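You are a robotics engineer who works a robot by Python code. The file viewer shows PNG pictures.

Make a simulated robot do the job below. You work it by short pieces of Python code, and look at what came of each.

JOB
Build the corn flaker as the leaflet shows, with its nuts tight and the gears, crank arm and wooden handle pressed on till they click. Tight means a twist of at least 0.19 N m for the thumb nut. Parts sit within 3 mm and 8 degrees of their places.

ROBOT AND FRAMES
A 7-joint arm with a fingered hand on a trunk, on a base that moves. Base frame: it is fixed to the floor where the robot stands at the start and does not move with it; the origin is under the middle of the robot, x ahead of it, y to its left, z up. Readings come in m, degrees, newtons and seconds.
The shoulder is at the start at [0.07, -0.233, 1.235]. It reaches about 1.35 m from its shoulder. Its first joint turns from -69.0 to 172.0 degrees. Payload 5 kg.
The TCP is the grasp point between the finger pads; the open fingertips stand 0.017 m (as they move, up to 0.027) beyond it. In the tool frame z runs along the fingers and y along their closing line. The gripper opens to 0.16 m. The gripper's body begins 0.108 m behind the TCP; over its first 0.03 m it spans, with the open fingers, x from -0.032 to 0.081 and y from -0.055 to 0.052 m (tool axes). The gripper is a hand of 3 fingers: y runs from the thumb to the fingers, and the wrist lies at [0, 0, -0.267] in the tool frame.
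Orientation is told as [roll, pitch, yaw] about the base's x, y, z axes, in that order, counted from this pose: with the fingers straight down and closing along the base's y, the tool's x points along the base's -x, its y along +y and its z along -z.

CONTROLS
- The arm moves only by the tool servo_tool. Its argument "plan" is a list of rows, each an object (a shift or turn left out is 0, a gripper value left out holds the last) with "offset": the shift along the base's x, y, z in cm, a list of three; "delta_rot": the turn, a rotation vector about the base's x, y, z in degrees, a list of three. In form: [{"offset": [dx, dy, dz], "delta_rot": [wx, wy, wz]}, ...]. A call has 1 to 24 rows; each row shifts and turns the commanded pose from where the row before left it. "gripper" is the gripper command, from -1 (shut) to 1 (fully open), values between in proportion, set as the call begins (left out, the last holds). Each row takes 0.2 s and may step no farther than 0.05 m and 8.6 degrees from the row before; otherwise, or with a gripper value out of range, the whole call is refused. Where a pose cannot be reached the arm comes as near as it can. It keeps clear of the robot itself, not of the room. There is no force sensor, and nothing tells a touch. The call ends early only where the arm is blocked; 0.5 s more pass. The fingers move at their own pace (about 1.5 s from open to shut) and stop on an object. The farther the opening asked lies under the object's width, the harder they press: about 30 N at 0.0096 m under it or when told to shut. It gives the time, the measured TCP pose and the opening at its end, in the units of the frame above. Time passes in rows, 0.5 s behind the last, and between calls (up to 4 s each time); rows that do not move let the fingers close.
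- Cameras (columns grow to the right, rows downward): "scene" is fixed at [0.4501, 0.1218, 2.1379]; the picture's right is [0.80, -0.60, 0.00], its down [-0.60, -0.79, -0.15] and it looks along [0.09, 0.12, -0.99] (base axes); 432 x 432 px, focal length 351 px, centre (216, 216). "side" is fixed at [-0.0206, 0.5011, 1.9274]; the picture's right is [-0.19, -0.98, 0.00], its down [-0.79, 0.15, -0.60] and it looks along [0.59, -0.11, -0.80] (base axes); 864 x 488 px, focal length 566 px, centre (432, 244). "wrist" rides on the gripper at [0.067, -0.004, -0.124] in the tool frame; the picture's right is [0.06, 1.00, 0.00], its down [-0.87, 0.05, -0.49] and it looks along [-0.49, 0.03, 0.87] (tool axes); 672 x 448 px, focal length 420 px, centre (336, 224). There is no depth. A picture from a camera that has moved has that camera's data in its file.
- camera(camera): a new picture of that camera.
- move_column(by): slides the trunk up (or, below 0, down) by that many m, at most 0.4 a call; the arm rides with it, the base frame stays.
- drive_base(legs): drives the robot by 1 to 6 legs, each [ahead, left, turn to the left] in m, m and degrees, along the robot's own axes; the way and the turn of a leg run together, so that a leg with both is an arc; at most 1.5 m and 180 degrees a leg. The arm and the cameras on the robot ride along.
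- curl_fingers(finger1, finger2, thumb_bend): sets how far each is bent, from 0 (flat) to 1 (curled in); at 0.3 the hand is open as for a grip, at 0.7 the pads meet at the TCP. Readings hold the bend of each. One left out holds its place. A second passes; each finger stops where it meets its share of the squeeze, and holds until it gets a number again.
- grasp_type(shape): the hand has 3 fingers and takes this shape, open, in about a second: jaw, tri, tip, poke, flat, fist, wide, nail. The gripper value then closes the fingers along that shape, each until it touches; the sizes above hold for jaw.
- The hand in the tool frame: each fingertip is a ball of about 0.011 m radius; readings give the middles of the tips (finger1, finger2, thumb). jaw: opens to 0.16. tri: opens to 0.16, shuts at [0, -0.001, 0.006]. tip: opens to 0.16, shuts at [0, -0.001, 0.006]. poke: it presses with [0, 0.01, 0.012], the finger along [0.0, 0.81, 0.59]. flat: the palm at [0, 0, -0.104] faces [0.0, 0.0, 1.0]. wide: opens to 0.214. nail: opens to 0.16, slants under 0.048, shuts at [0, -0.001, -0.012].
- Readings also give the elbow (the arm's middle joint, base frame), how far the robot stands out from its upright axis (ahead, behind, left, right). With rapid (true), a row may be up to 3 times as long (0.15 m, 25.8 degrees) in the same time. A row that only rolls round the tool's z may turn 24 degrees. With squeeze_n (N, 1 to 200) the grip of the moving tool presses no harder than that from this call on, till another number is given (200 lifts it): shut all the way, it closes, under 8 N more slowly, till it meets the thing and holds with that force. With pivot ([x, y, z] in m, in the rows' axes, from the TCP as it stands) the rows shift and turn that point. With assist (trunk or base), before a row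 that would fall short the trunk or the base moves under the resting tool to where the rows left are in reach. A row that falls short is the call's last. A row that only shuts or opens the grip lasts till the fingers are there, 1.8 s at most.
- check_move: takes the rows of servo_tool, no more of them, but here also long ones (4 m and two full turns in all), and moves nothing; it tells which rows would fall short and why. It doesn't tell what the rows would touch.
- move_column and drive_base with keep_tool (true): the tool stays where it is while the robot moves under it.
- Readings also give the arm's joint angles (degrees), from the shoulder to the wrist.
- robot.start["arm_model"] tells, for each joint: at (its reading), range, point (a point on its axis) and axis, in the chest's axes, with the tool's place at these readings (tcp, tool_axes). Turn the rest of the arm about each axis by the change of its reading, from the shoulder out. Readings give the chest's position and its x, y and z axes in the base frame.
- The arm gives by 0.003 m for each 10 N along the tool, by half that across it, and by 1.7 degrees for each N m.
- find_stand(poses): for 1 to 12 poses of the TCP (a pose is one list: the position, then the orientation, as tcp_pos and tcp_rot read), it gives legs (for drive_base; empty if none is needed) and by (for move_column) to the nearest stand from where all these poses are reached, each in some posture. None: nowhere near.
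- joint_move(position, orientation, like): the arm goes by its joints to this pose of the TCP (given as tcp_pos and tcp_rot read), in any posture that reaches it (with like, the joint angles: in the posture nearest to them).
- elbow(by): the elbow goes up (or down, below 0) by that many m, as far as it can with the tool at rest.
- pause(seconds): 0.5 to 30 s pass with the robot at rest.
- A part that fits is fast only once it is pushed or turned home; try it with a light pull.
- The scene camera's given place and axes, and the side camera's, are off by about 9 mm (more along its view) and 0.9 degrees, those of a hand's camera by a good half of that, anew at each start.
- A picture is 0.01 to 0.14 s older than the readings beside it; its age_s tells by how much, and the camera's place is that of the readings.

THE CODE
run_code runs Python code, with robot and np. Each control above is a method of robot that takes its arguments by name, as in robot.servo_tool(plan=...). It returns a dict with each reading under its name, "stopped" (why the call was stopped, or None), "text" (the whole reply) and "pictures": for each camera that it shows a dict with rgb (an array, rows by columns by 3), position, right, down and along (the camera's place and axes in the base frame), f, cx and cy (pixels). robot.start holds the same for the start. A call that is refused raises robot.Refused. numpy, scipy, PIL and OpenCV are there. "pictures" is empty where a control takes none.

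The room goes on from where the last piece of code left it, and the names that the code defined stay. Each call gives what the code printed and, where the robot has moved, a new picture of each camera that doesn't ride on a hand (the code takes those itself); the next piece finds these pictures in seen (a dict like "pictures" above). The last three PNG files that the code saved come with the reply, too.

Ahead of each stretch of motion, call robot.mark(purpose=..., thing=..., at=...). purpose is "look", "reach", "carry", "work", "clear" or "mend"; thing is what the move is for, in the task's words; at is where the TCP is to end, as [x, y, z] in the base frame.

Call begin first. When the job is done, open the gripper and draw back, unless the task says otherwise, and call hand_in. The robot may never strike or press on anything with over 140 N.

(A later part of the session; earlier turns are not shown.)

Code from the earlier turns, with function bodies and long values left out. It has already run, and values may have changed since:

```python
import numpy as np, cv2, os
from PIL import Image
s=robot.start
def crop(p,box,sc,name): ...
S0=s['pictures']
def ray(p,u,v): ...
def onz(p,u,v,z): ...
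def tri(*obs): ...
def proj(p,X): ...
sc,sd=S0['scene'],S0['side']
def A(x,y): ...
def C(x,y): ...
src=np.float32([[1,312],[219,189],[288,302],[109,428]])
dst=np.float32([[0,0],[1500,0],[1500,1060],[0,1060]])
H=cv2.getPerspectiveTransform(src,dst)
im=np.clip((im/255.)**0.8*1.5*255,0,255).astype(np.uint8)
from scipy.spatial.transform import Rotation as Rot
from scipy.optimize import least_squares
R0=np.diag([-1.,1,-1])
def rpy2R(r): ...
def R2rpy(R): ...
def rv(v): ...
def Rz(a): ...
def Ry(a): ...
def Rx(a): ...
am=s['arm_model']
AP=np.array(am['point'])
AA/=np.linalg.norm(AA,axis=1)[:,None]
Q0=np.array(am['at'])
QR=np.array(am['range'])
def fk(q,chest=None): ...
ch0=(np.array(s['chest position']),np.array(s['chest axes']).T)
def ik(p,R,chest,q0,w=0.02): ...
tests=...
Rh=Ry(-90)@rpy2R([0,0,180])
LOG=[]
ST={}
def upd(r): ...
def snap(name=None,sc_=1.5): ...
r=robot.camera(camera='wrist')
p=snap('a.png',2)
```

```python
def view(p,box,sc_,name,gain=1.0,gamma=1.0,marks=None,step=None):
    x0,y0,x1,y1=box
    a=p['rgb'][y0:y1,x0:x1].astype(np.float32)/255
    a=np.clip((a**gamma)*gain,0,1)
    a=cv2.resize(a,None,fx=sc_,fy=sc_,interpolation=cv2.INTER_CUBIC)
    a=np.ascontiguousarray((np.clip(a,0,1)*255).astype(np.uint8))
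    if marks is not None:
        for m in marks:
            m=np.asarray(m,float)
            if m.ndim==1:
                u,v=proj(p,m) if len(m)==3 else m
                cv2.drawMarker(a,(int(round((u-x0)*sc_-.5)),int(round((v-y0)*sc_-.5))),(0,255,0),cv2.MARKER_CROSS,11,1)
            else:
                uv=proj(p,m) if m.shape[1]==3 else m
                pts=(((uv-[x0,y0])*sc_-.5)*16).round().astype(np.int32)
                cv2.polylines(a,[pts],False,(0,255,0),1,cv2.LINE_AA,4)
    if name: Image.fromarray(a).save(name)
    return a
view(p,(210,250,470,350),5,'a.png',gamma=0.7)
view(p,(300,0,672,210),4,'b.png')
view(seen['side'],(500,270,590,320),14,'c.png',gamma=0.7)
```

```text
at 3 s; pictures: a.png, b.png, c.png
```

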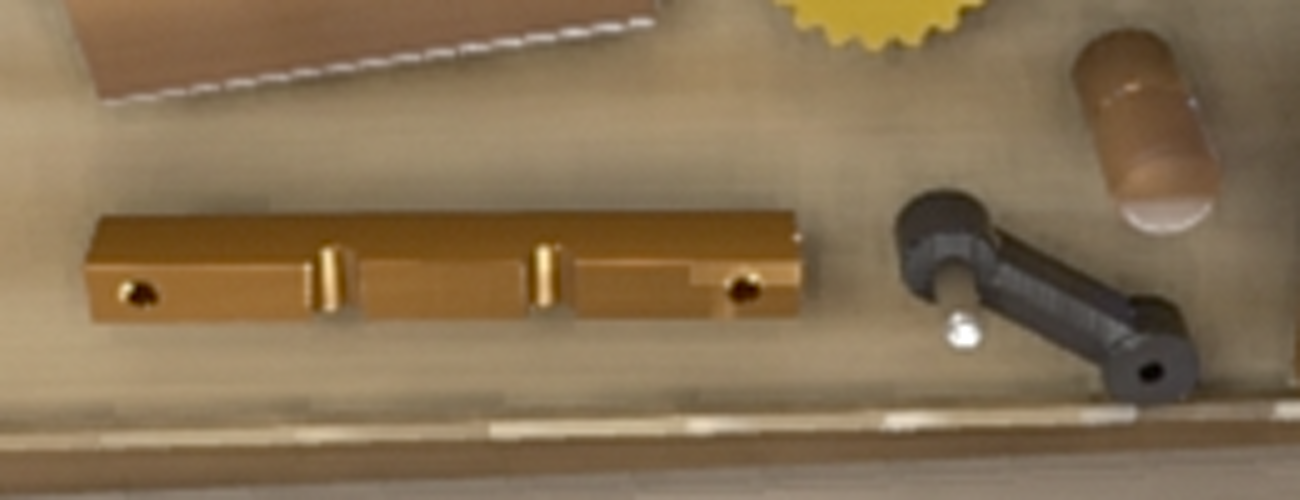

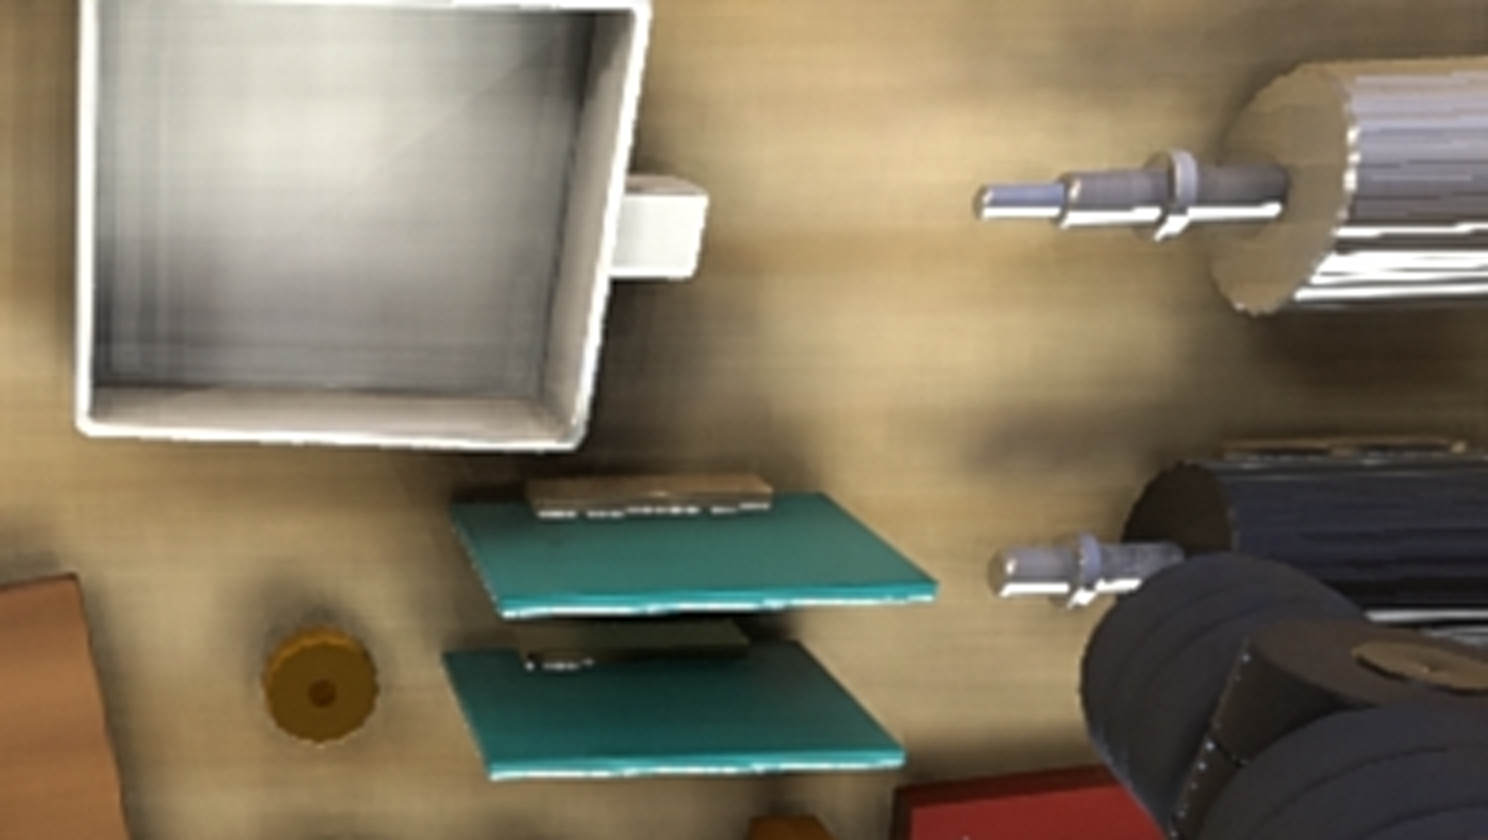

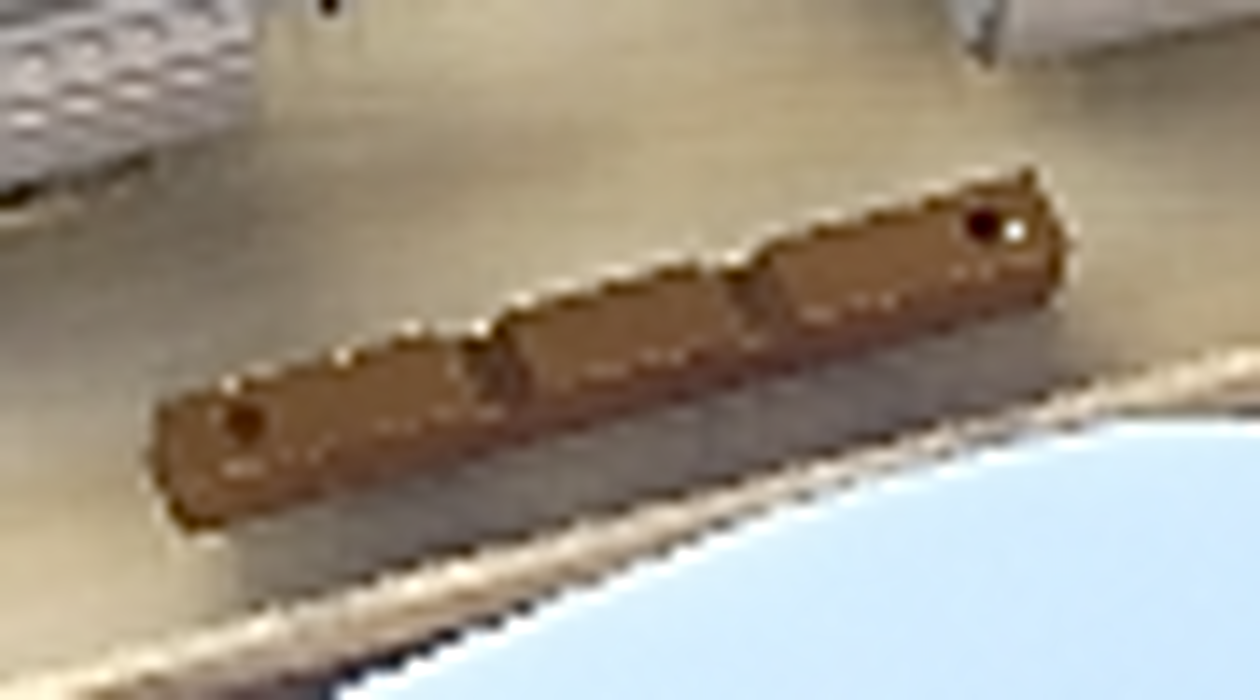

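```python
from scipy.spatial.transform import Slerp
CMD={'p':np.array(ST['tcp_pos']),'R':rpy2R(ST['tcp_rot'])}
def meas(): return np.array(ST['tcp_pos']),rpy2R(ST['tcp_rot'])
def sync(): CMD['p'],CMD['R']=meas()
def ang(Ra,Rb): return np.degrees(np.linalg.norm(Rot.from_matrix(Ra@Rb.T).as_rotvec()))
def asR(r): 
    r=np.asarray(r,float)
    return r if r.shape==(3,3) else rpy2R([0,0,float(r)] if r.ndim==0 else r)
def dense(wps,blend=0.03,start=None):
    P=[(start or (CMD['p'],CMD['R']))]+[(np.array(p,float),asR(R)) for p,R in wps]
    pts=[P[0][0]];Rs=[P[0][1]]
    for (p0,Ra),(p1,Rb) in zip(P[:-1],P[1:]):
        w=Rot.from_matrix(Rb@Ra.T).as_rotvec()
        n=max(2,int(max(np.linalg.norm(p1-p0)/0.001,np.degrees(np.linalg.norm(w))/0.2)))
        for t in np.arange(1,n+1)/n:
            pts.append(p0+(p1-p0)*t);Rs.append(Rot.from_rotvec(w*t).as_matrix()@Ra)
    pts=np.array(pts);Rs=np.array(Rs)
    k=int(blend/0.001)
    if k>1 and len(wps)>1:
        n=len(pts);cp=np.r_[np.zeros((1,3)),np.cumsum(pts,0)];cr=np.r_[np.zeros((1,3,3)),np.cumsum(Rs,0)]
        i=np.arange(n);h=np.minimum(k,np.minimum(i,n-1-i))
        pts=(cp[i+h+1]-cp[i-h])/(2*h+1)[:,None];Rs=Rot.from_matrix((cr[i+h+1]-cr[i-h])/(2*h+1)[:,None,None]).as_matrix()
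    return pts,Rs
def mkrows(wps,v=0.045,w=8.0,blend=0.03,ease=True,start=None):
    pts,Rs=dense(wps,blend,start)
    dp=np.linalg.norm(np.diff(pts,axis=0),axis=1);da=np.degrees(np.linalg.norm((Rot.from_matrix(Rs[1:])*Rot.from_matrix(Rs[:-1]).inv()).as_rotvec(),axis=1))
    sN=np.r_[0,np.cumsum(np.maximum(dp/v,da/w)+1e-9)];T=sN[-1]
    n=max(1,int(np.ceil(T)))
    while True:
        wt=np.ones(n)
        if ease and n>=3:
            wt[0]=0.55;wt[-1]=0.45
            if n>=6: wt[1]=0.9;wt[-2]=0.8
        if T*wt.max()/wt.sum()<=1.0001: break
        n+=1
    ss=np.r_[0,np.cumsum(wt)]/wt.sum()*T
    fi=np.interp(ss,sN,np.arange(len(sN)))
    PP=np.stack([np.interp(fi,np.arange(len(sN)),pts[:,k]) for k in range(3)],1)
    RR=Slerp(np.arange(len(sN)),Rot.from_matrix(Rs))(np.clip(fi,0,len(sN)-1))
    rows=[{'offset':((PP[i+1]-PP[i])*100).tolist(),'delta_rot':(RR[i+1]*RR[i].inv()).as_rotvec(degrees=True).tolist()} for i in range(n)]
    return rows
def run(rows,quiet=False,**kw):
    for i in range(0,len(rows),24):
        rr=rows[i:i+24]
        r=upd(robot.servo_tool(plan=rr,**kw))
        for x in rr:
            CMD['p']=CMD['p']+np.array(x.get('offset',[0,0,0]))/100;CMD['R']=rv(x.get('delta_rot',[0,0,0]))@CMD['R']
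        if r['stopped']:
            print('STOPPED',r['stopped']);print(r['text']);break
    if not quiet: rep()
    return r
def rep():
    p,R=meas()
    print('t',ST['clock'],'tcp',p,ST['tcp_rot'],'err mm',np.round((p-CMD['p'])*1000,1),'deg',np.round(Rot.from_matrix(R@CMD['R'].T).as_rotvec(degrees=True),2),'w',ST['grip_width'],'q',ST['joint angles'])
def go(*wps,v=0.045,w=8.0,blend=0.03,ease=True,quiet=False,**kw):
    return run(mkrows(list(wps),v,w,blend,ease),quiet=quiet,**kw)
def chk(*wps,start=None):
    P=[(CMD['p'],CMD['R'])]+[(np.array(p,float),asR(R)) for p,R in wps]
    rows=[{'offset':((b[0]-a[0])*100).tolist(),'delta_rot':Rot.from_matrix(b[1]@a[1].T).as_rotvec(degrees=True).tolist()} for a,b in zip(P[:-1],P[1:])]
    r=robot.check_move(plan=rows);print(r['text'])
# nominal hand-eye
p=LOG[0];Rt=rpy2R(p['rpy'])
HE_t=Rt.T@(p['position']-p['tcp']);HE_R=Rt.T@np.stack([p['right'],p['down'],p['along']],1);print(HE_t,HE_R)
Lc=np.array([0.635,0.905,0.965]);Ln=np.cross([0.228,-0.345,0],[0.13,0.085,0.25]);Ln/=np.linalg.norm(Ln);print(Ln)
RL=Rz(33)@Ry(-26)@R0
pL=Lc-0.285*(RL@HE_R[:,2])-RL@HE_t;print(pL,R2rpy(RL),(pL-Lc)@Ln)
chk(([.66,.2,1.06],0),([.68,.47,1.07],8),(pL,RL))
robot.mark(purpose='look',thing='leaflet',at=pL.tolist())
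r=go(([.66,.19,1.05],0));print(r['pictures'].keys())
snap('a.png',2)
```

```text
[ 0.0659 -0.0055 -0.1243] [[ 0.0625 -0.8694 -0.4902]
 [ 0.998   0.054   0.0314]
 [-0.0008 -0.4912  0.8711]]
[-0.7086 -0.4683  0.5277]
[0.5357 0.8364 1.0441] [  0. -26.  33.] 0.1442380334732037
every row is in reach
fingertips at the last pose, as now bent (base frame): [[0.476, 0.906, 1.032], [0.499, 0.92, 1.045], [0.586, 0.76, 1.04]]
t 5.2 tcp [0.6585 0.1894 1.0529] [0.1, 0.1, 0.1] err mm [-1.5 -0.6  2.9] deg [0.1 0.1 0.1] w 0.1601 q [128.5, 35.4, -118.6, 119.0, -71.1, 24.4, 79.9]
dict_keys([])
snap 1 [0.6585 0.1894 1.0529] [0.1 0.1 0.1]
at 5 s; pictures: scene, side, a.png
```

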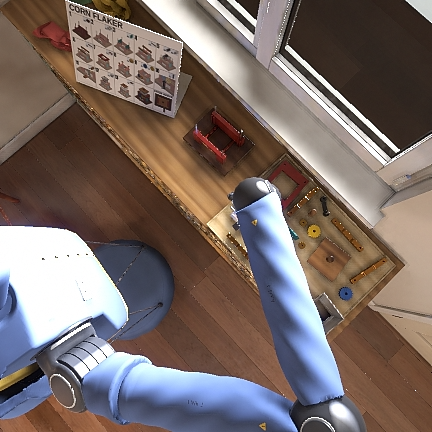

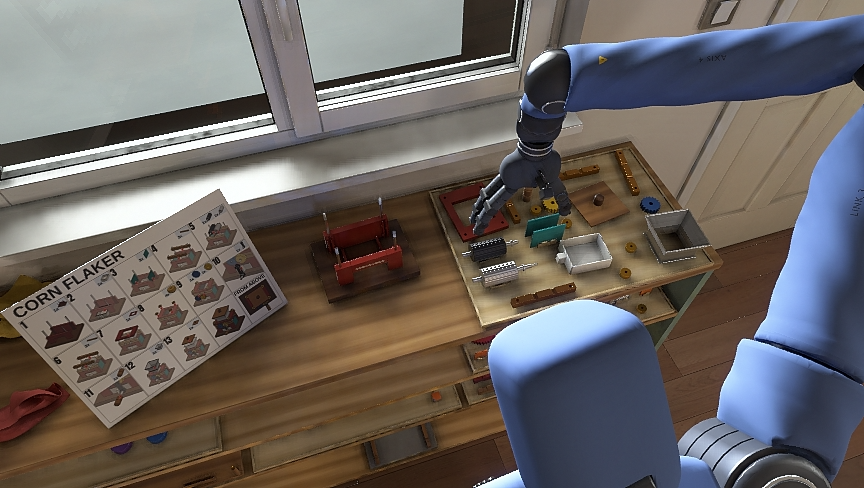

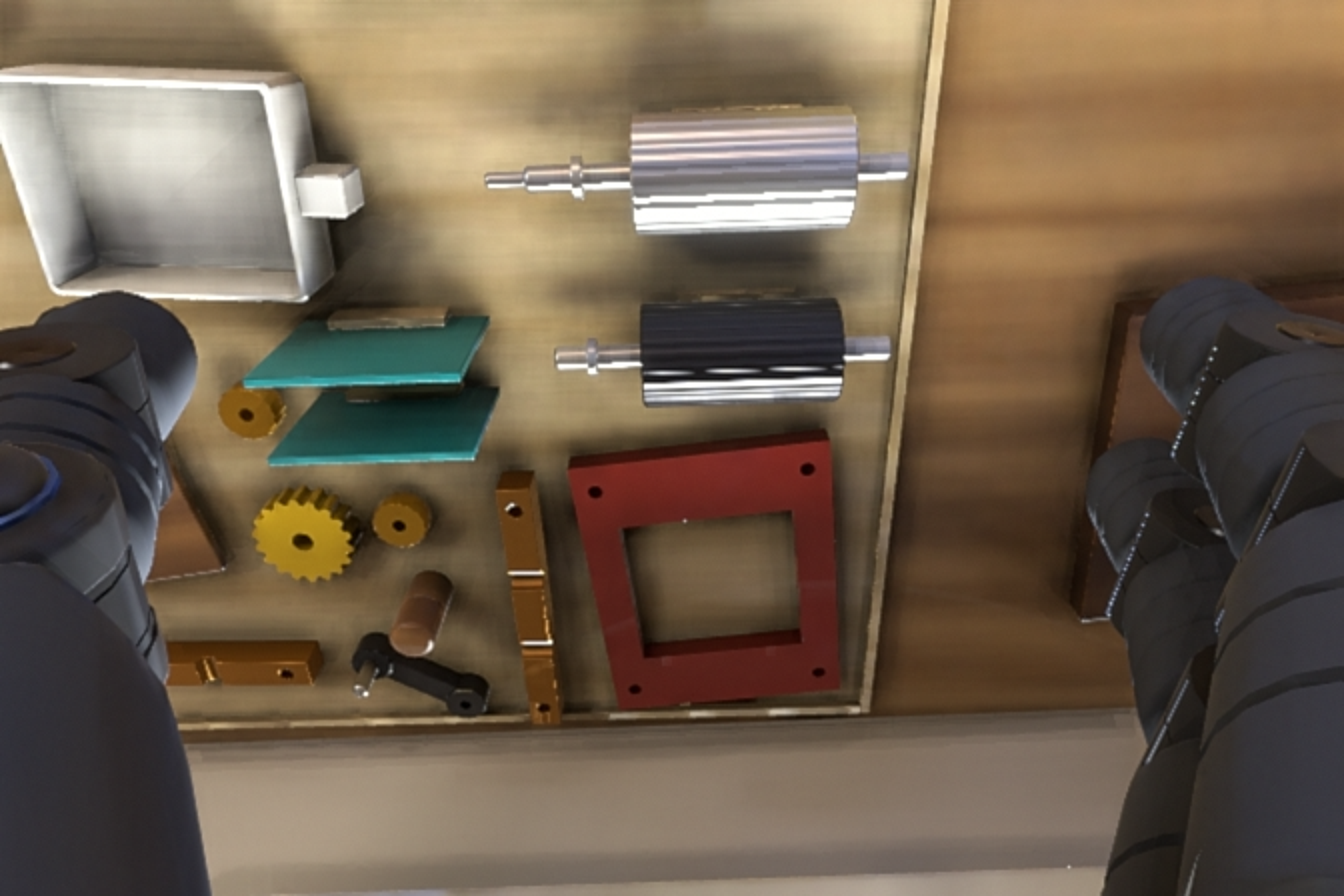

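```python
LOG[0]['cmd']=(np.array([0.7001,-0.0359,1.0685]),rpy2R([.1,.1,.1]));LOG[1]['cmd']=(CMD['p'].copy(),CMD['R'].copy())
_snap=snap
def snap(name=None,sc_=2):
    p=_snap(name,sc_);p['cmd']=(CMD['p'].copy(),CMD['R'].copy());p['q']=np.array(ST['joint angles'])
    Rc=np.stack([p['right'],p['down'],p['along']],1);Rt=Rc@HE_R.T
    print('  cam-implied tcp - cmd mm',np.round((p['position']-Rt@HE_t-CMD['p'])*1000,1),'rot',np.round(Rot.from_matrix(Rt@CMD['R'].T).as_rotvec(degrees=True),2))
    return p
p=LOG[1];print(p['position']-p['tcp'])
go(([.66,.49,1.05],10))
snap('a.png')
go((pL,RL))
snap('b.png');
```

```text
[-0.0651 -0.0042  0.1247]
t 7.3 tcp [0.6588 0.4886 1.0522] [-0.2, 0.2, 10.2] err mm [-1.2 -1.4  2.2] deg [-0.23  0.16  0.2 ] w 0.1601 q [123.1, 7.1, -109.5, 104.0, -67.6, 28.3, 86.7]
snap 2 [0.6588 0.4886 1.0522] [-0.2  0.2 10.2]
  cam-implied tcp - cmd mm [-1.5  0.2  2.7] rot [-0.34  0.17  0.07]
t 10.5 tcp [0.5349 0.8351 1.0449] [-0.3, -26.1, 33.0] err mm [-0.8 -1.3  0.8] deg [-0.17 -0.23 -0.13] w 0.1601 q [123.5, -21.5, -98.3, 96.5, -64.6, 2.0, 89.2]
snap 3 [0.5349 0.8351 1.0449] [ -0.3 -26.1  33. ]
  cam-implied tcp - cmd mm [-1.6  0.3  0.3] rot [-0.14 -0.26 -0.1 ]
at 11 s; pictures: scene, side, a.png, b.png
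```

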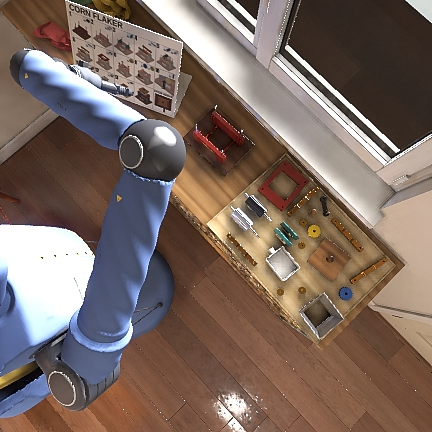

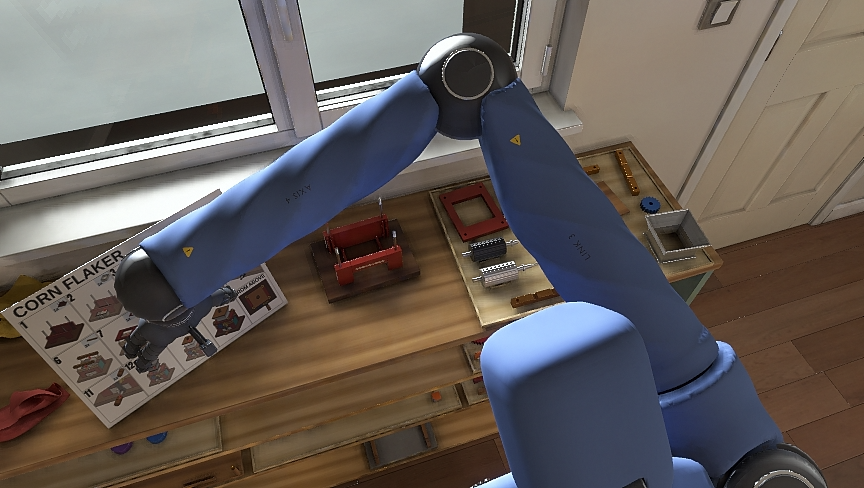

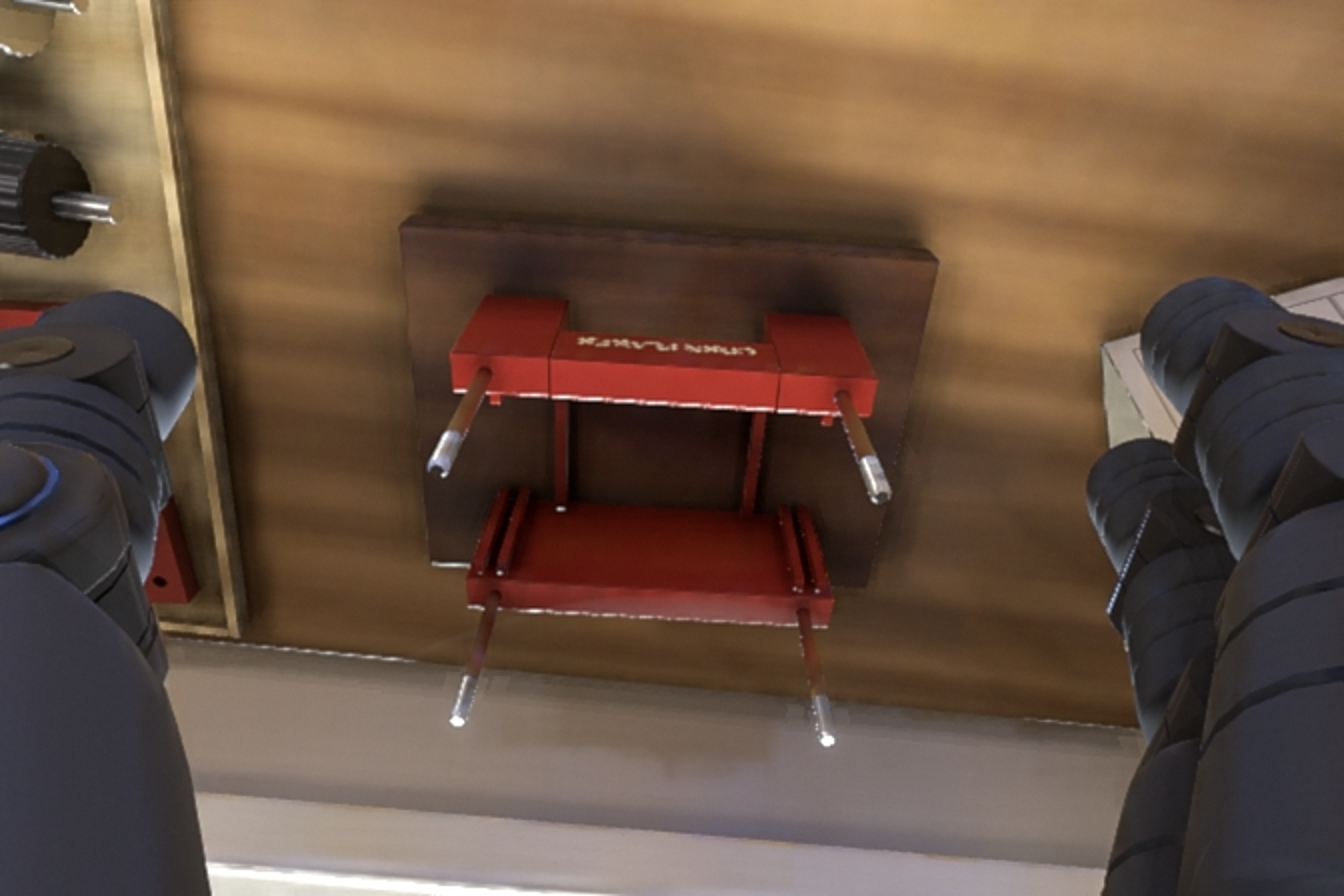

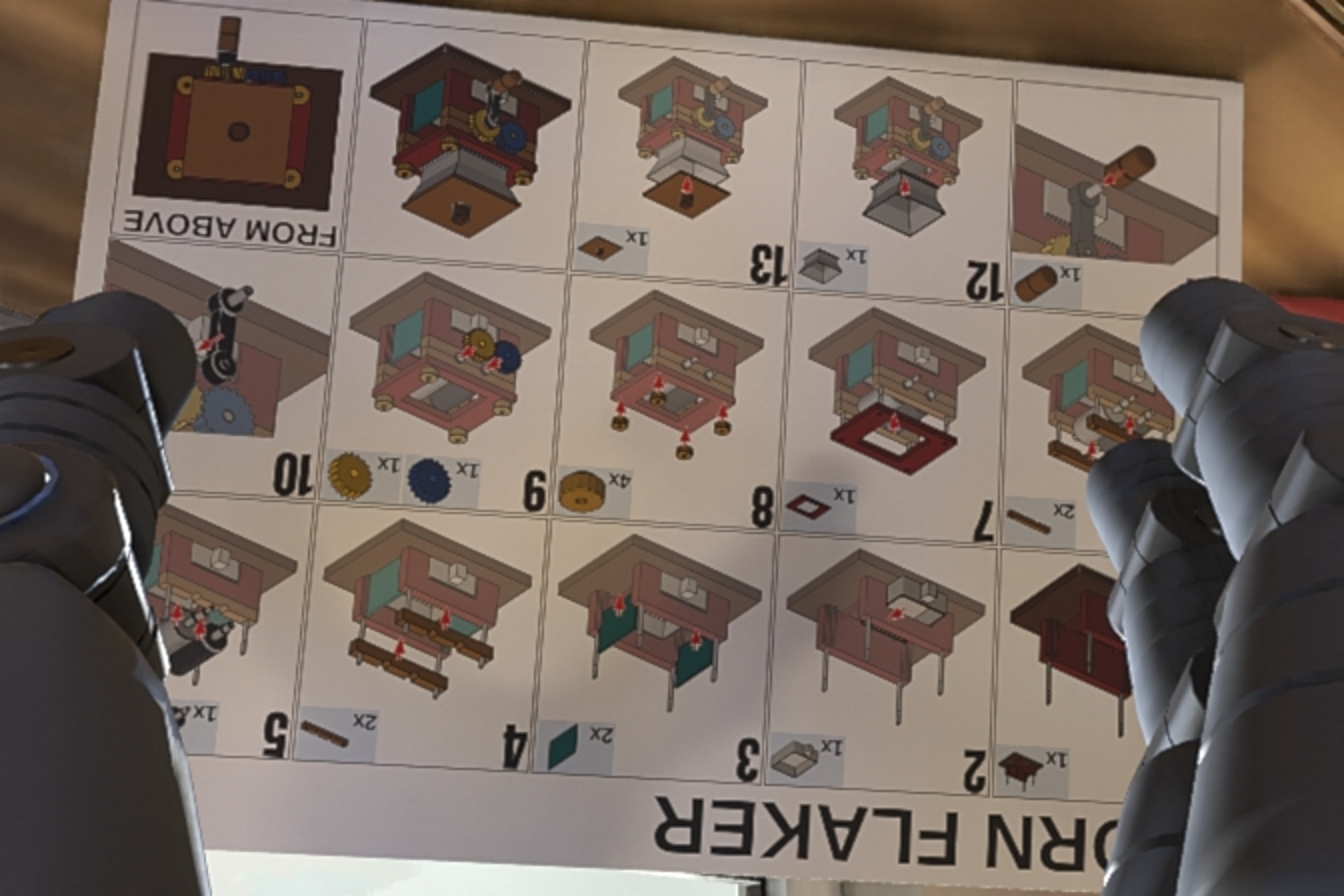

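```python
p=LOG[3]
def vr(box,sc_,name):
    a=view(p,box,sc_,None,gain=1.45,gamma=0.9);Image.fromarray(a[::-1,::-1]).save(name)
vr((390,145,610,275),6.5,'a.png')
vr((60,120,390,390),4.5,'b.png')
vr((50,0,620,160),2.8,'c.png')
```

```text
at 11 s; pictures: a.png, b.png, c.png
```

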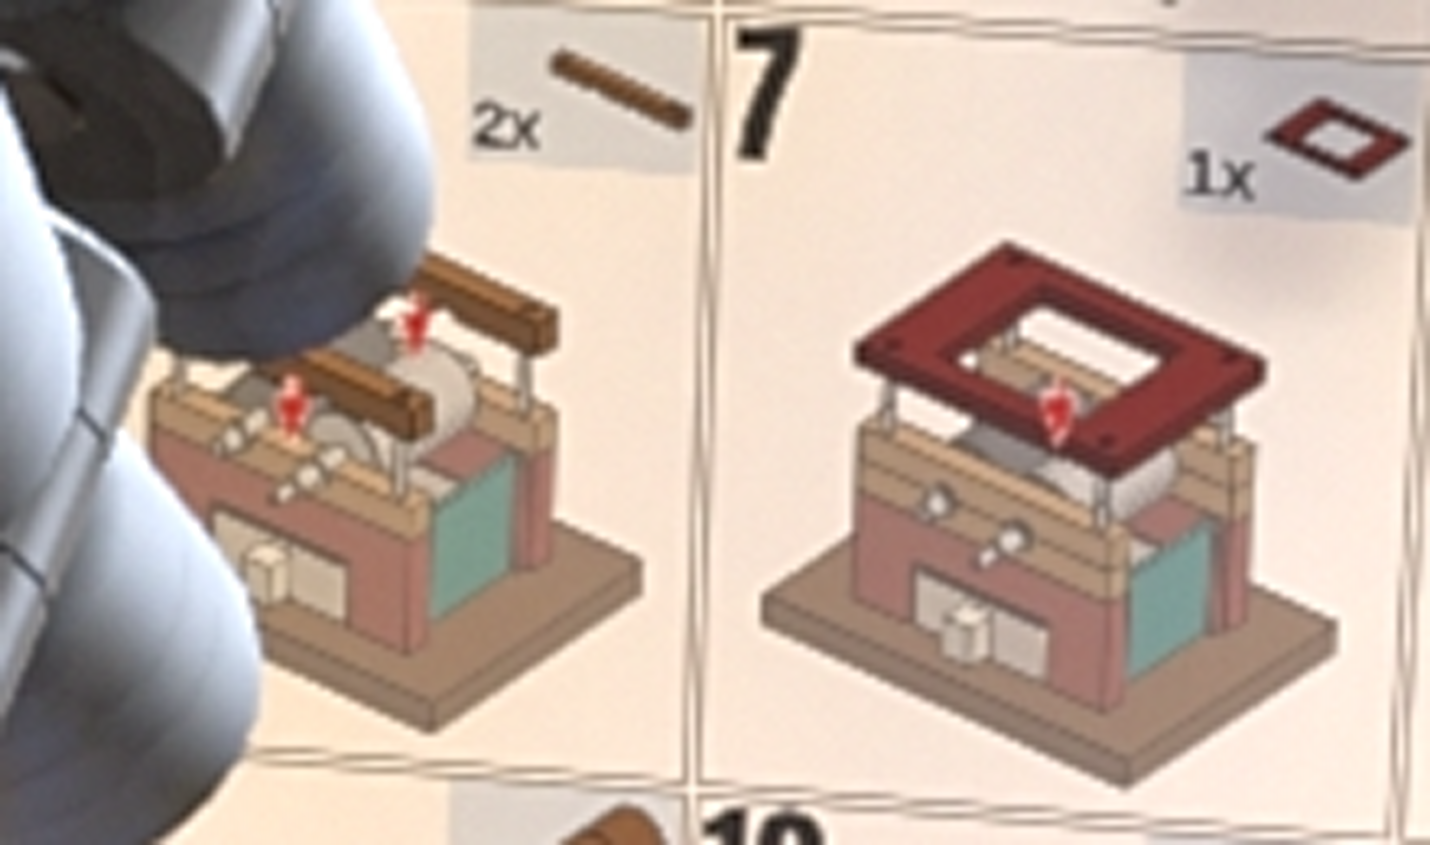

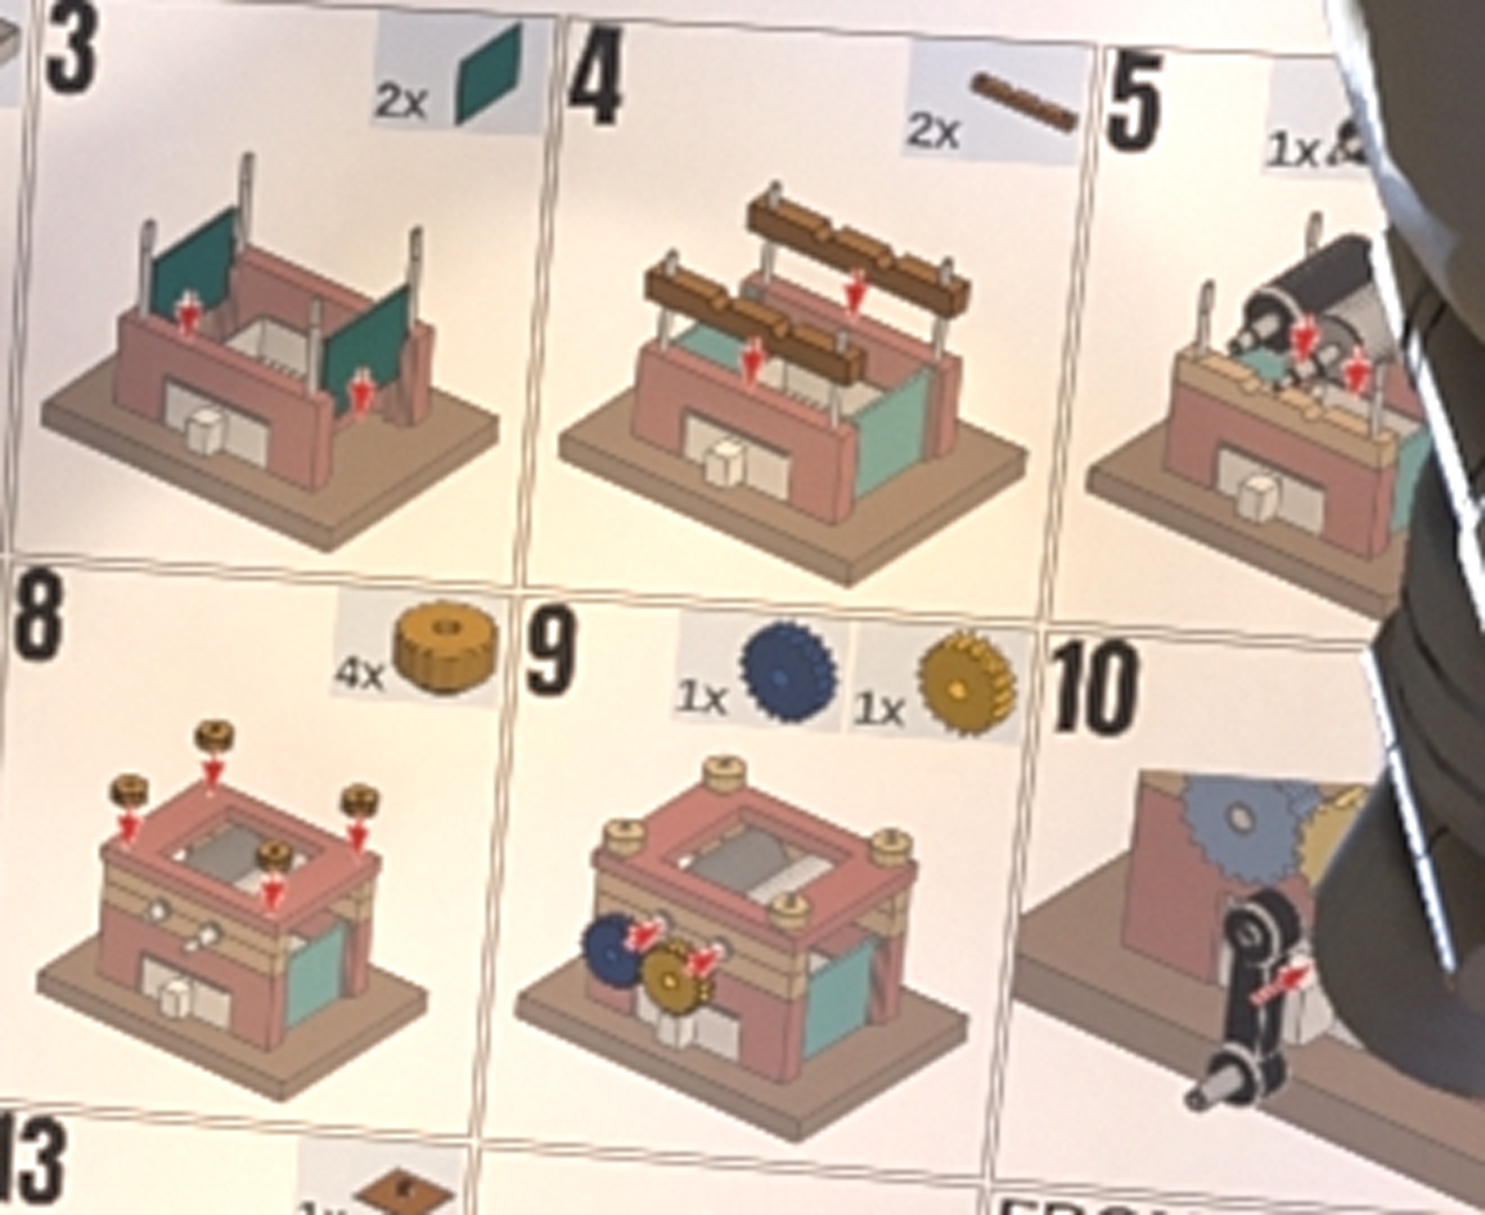

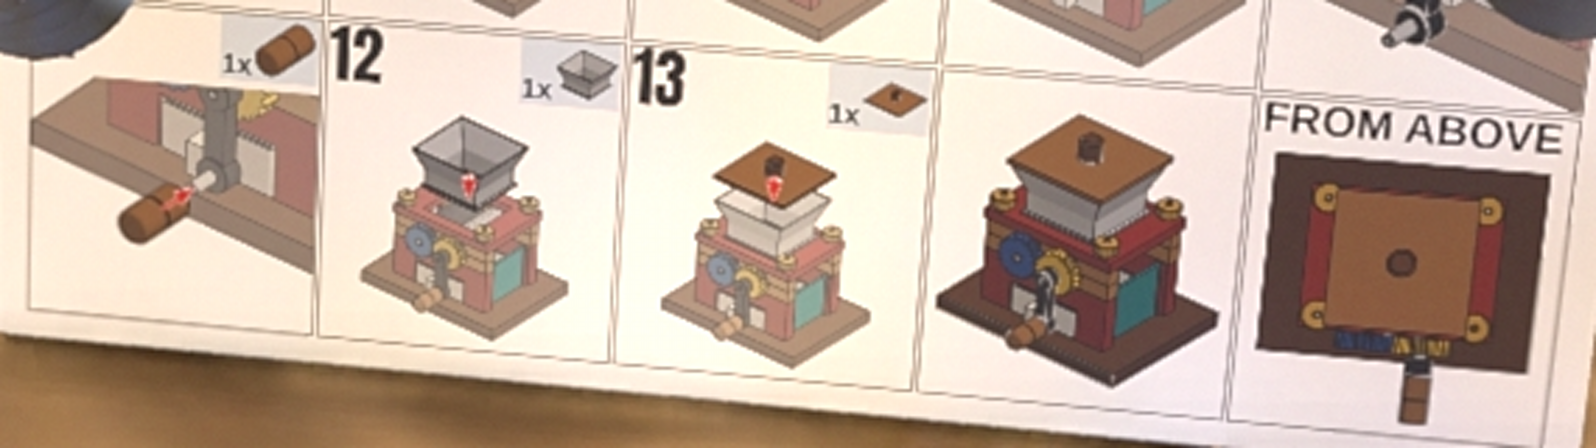

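```python
chk(([.56,.66,1.07],Rz(-10)@Ry(-10)@R0),([.72,.55,1.06],-60),([.65,.12,1.0],-88))
robot.mark(purpose='reach',thing='drawer',at=[.65,.06,.95])
go(([.56,.66,1.07],Rz(-10)@Ry(-10)@R0),([.72,.56,1.05],-65),blend=0.08)
snap('a.png')
go(([.69,.3,1.04],-82),([.655,.10,0.98],-88),blend=0.08)
snap('b.png');
```

```text
every row is in reach
fingertips at the last pose, as now bent (base frame): [[0.738, 0.138, 0.994], [0.739, 0.108, 0.994], [0.557, 0.116, 0.995]]
t 14.5 tcp [0.7198 0.56   1.0507] [-0.4, 0.0, -64.7] err mm [-0.2 -0.   0.7] deg [-0.17  0.36  0.3 ] w 0.1601 q [120.3, -0.9, -110.0, 89.1, -70.3, 30.7, 154.7]
snap 4 [0.7198 0.56   1.0507] [ -0.4   0.  -64.7]
  cam-implied tcp - cmd mm [1.7 0.3 0.8] rot [-0.27  0.32  0.27]
t 17.9 tcp [0.6523 0.0976 0.979 ] [-0.1, -0.1, -87.9] err mm [-2.7 -2.4 -1. ] deg [-0.1  0.1  0.1] w 0.1601 q [123.3, 44.8, -121.2, 121.2, -72.8, 16.1, 160.4]
snap 5 [0.6523 0.0976 0.979 ] [ -0.1  -0.1 -87.9]
  cam-implied tcp - cmd mm [-0.1 -2.6 -0.5] rot [-0.12  0.2   0.09]
at 18 s; pictures: scene, side, a.png, b.png
```

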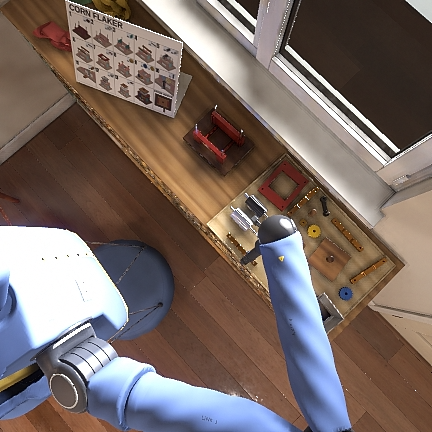

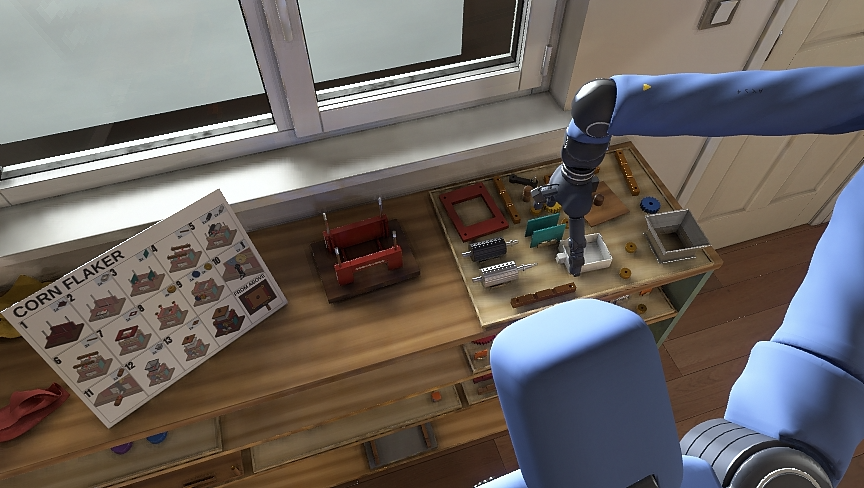

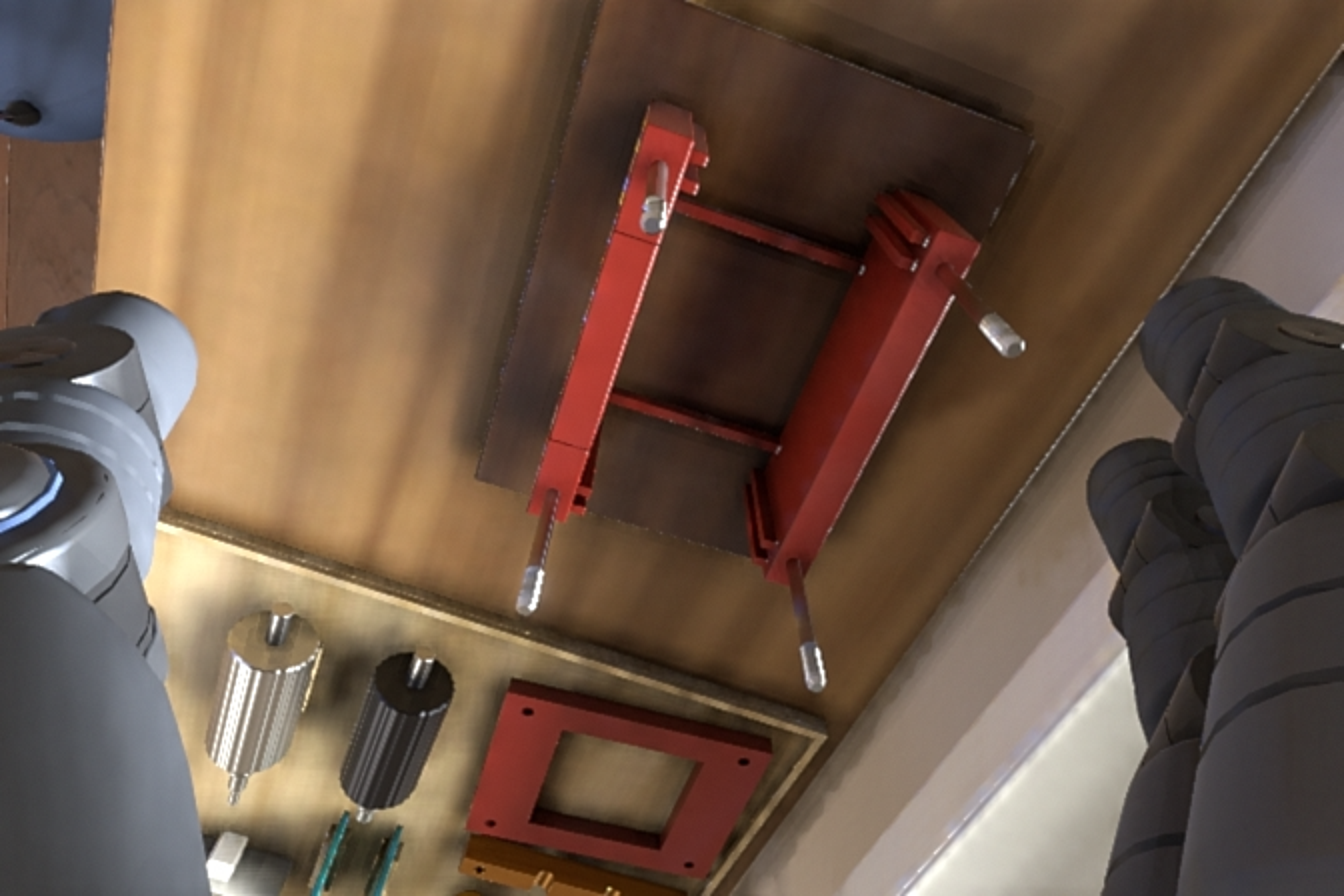

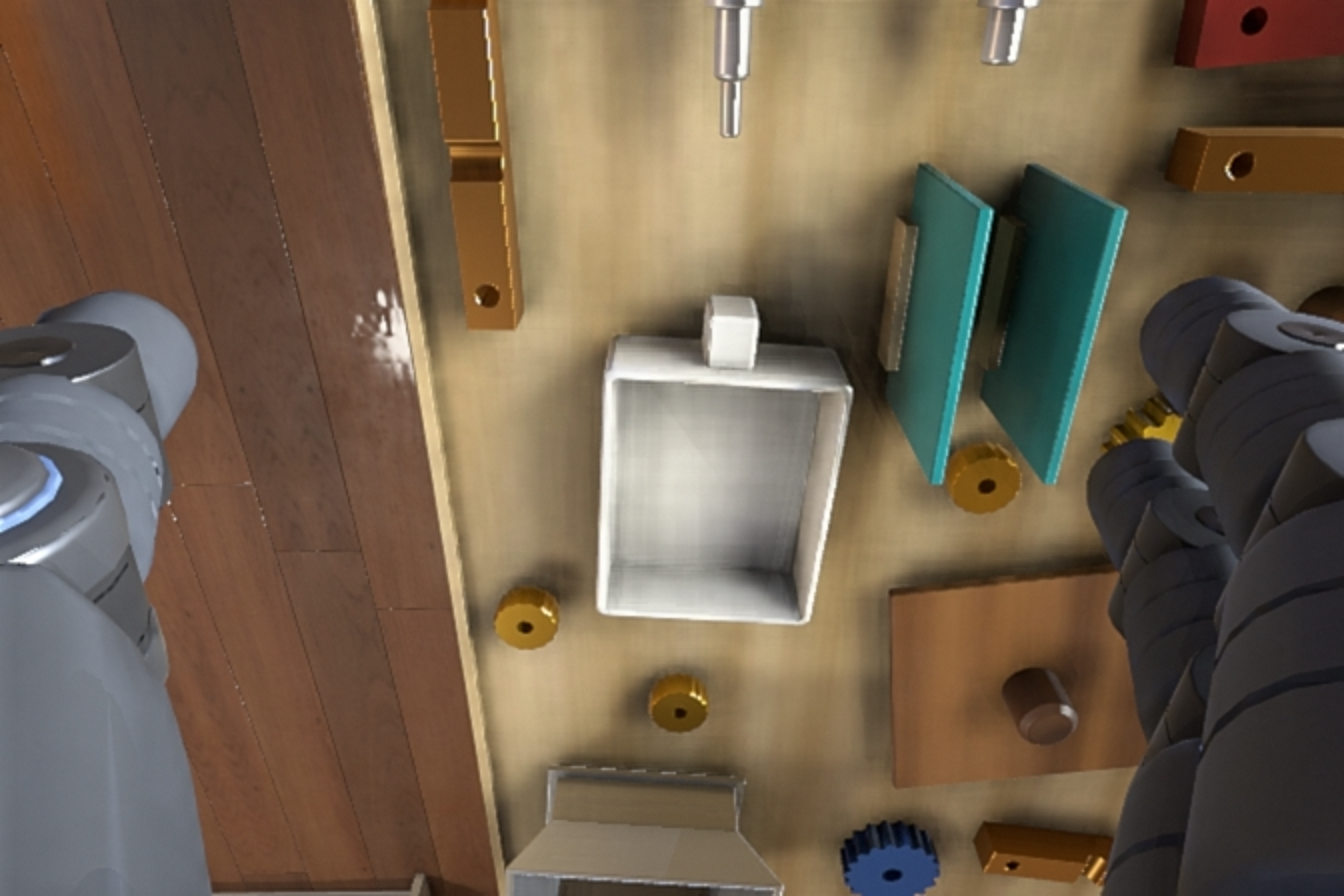

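```python
view(LOG[4],(0,130,120,260),8,'a.png',gamma=0.7)
view(LOG[2],(530,125,672,290),7,'b.png',gamma=0.6)
view(LOG[2],(190,95,480,385),4,'c.png',gamma=0.7)
print([l['tips'] for l in LOG])
print(np.mean([l['tips'] for l in LOG],0))
```

```text
[array([[ 0.0151,  0.0901,  0.0061],
       [-0.0153,  0.0897,  0.0054],
       [ 0.0006, -0.092 ,  0.0045]]), array([[ 0.0151,  0.0901,  0.0061],
       [-0.0153,  0.0897,  0.0054],
       [ 0.0006, -0.092 ,  0.0045]]), array([[ 0.0151,  0.0901,  0.0061],
       [-0.0153,  0.0897,  0.0054],
       [ 0.0006, -0.092 ,  0.0045]]), array([[ 0.0151,  0.0901,  0.0061],
       [-0.0153,  0.0897,  0.0054],
       [ 0.0006, -0.092 ,  0.0045]]), array([[ 0.0151,  0.0901,  0.0061],
       [-0.0153,  0.0897,  0.0054],
       [ 0.0006, -0.092 ,  0.0045]]), array([[ 0.0151,  0.0901,  0.0061],
       [-0.0153,  0.0897,  0.0054],
       [ 0.0006, -0.092 ,  0.0045]])]
[[ 0.0151  0.0901  0.0061]
 [-0.0153  0.0897  0.0054]
 [ 0.0006 -0.092   0.0045]]
at 18 s; pictures: a.png, b.png, c.png
```

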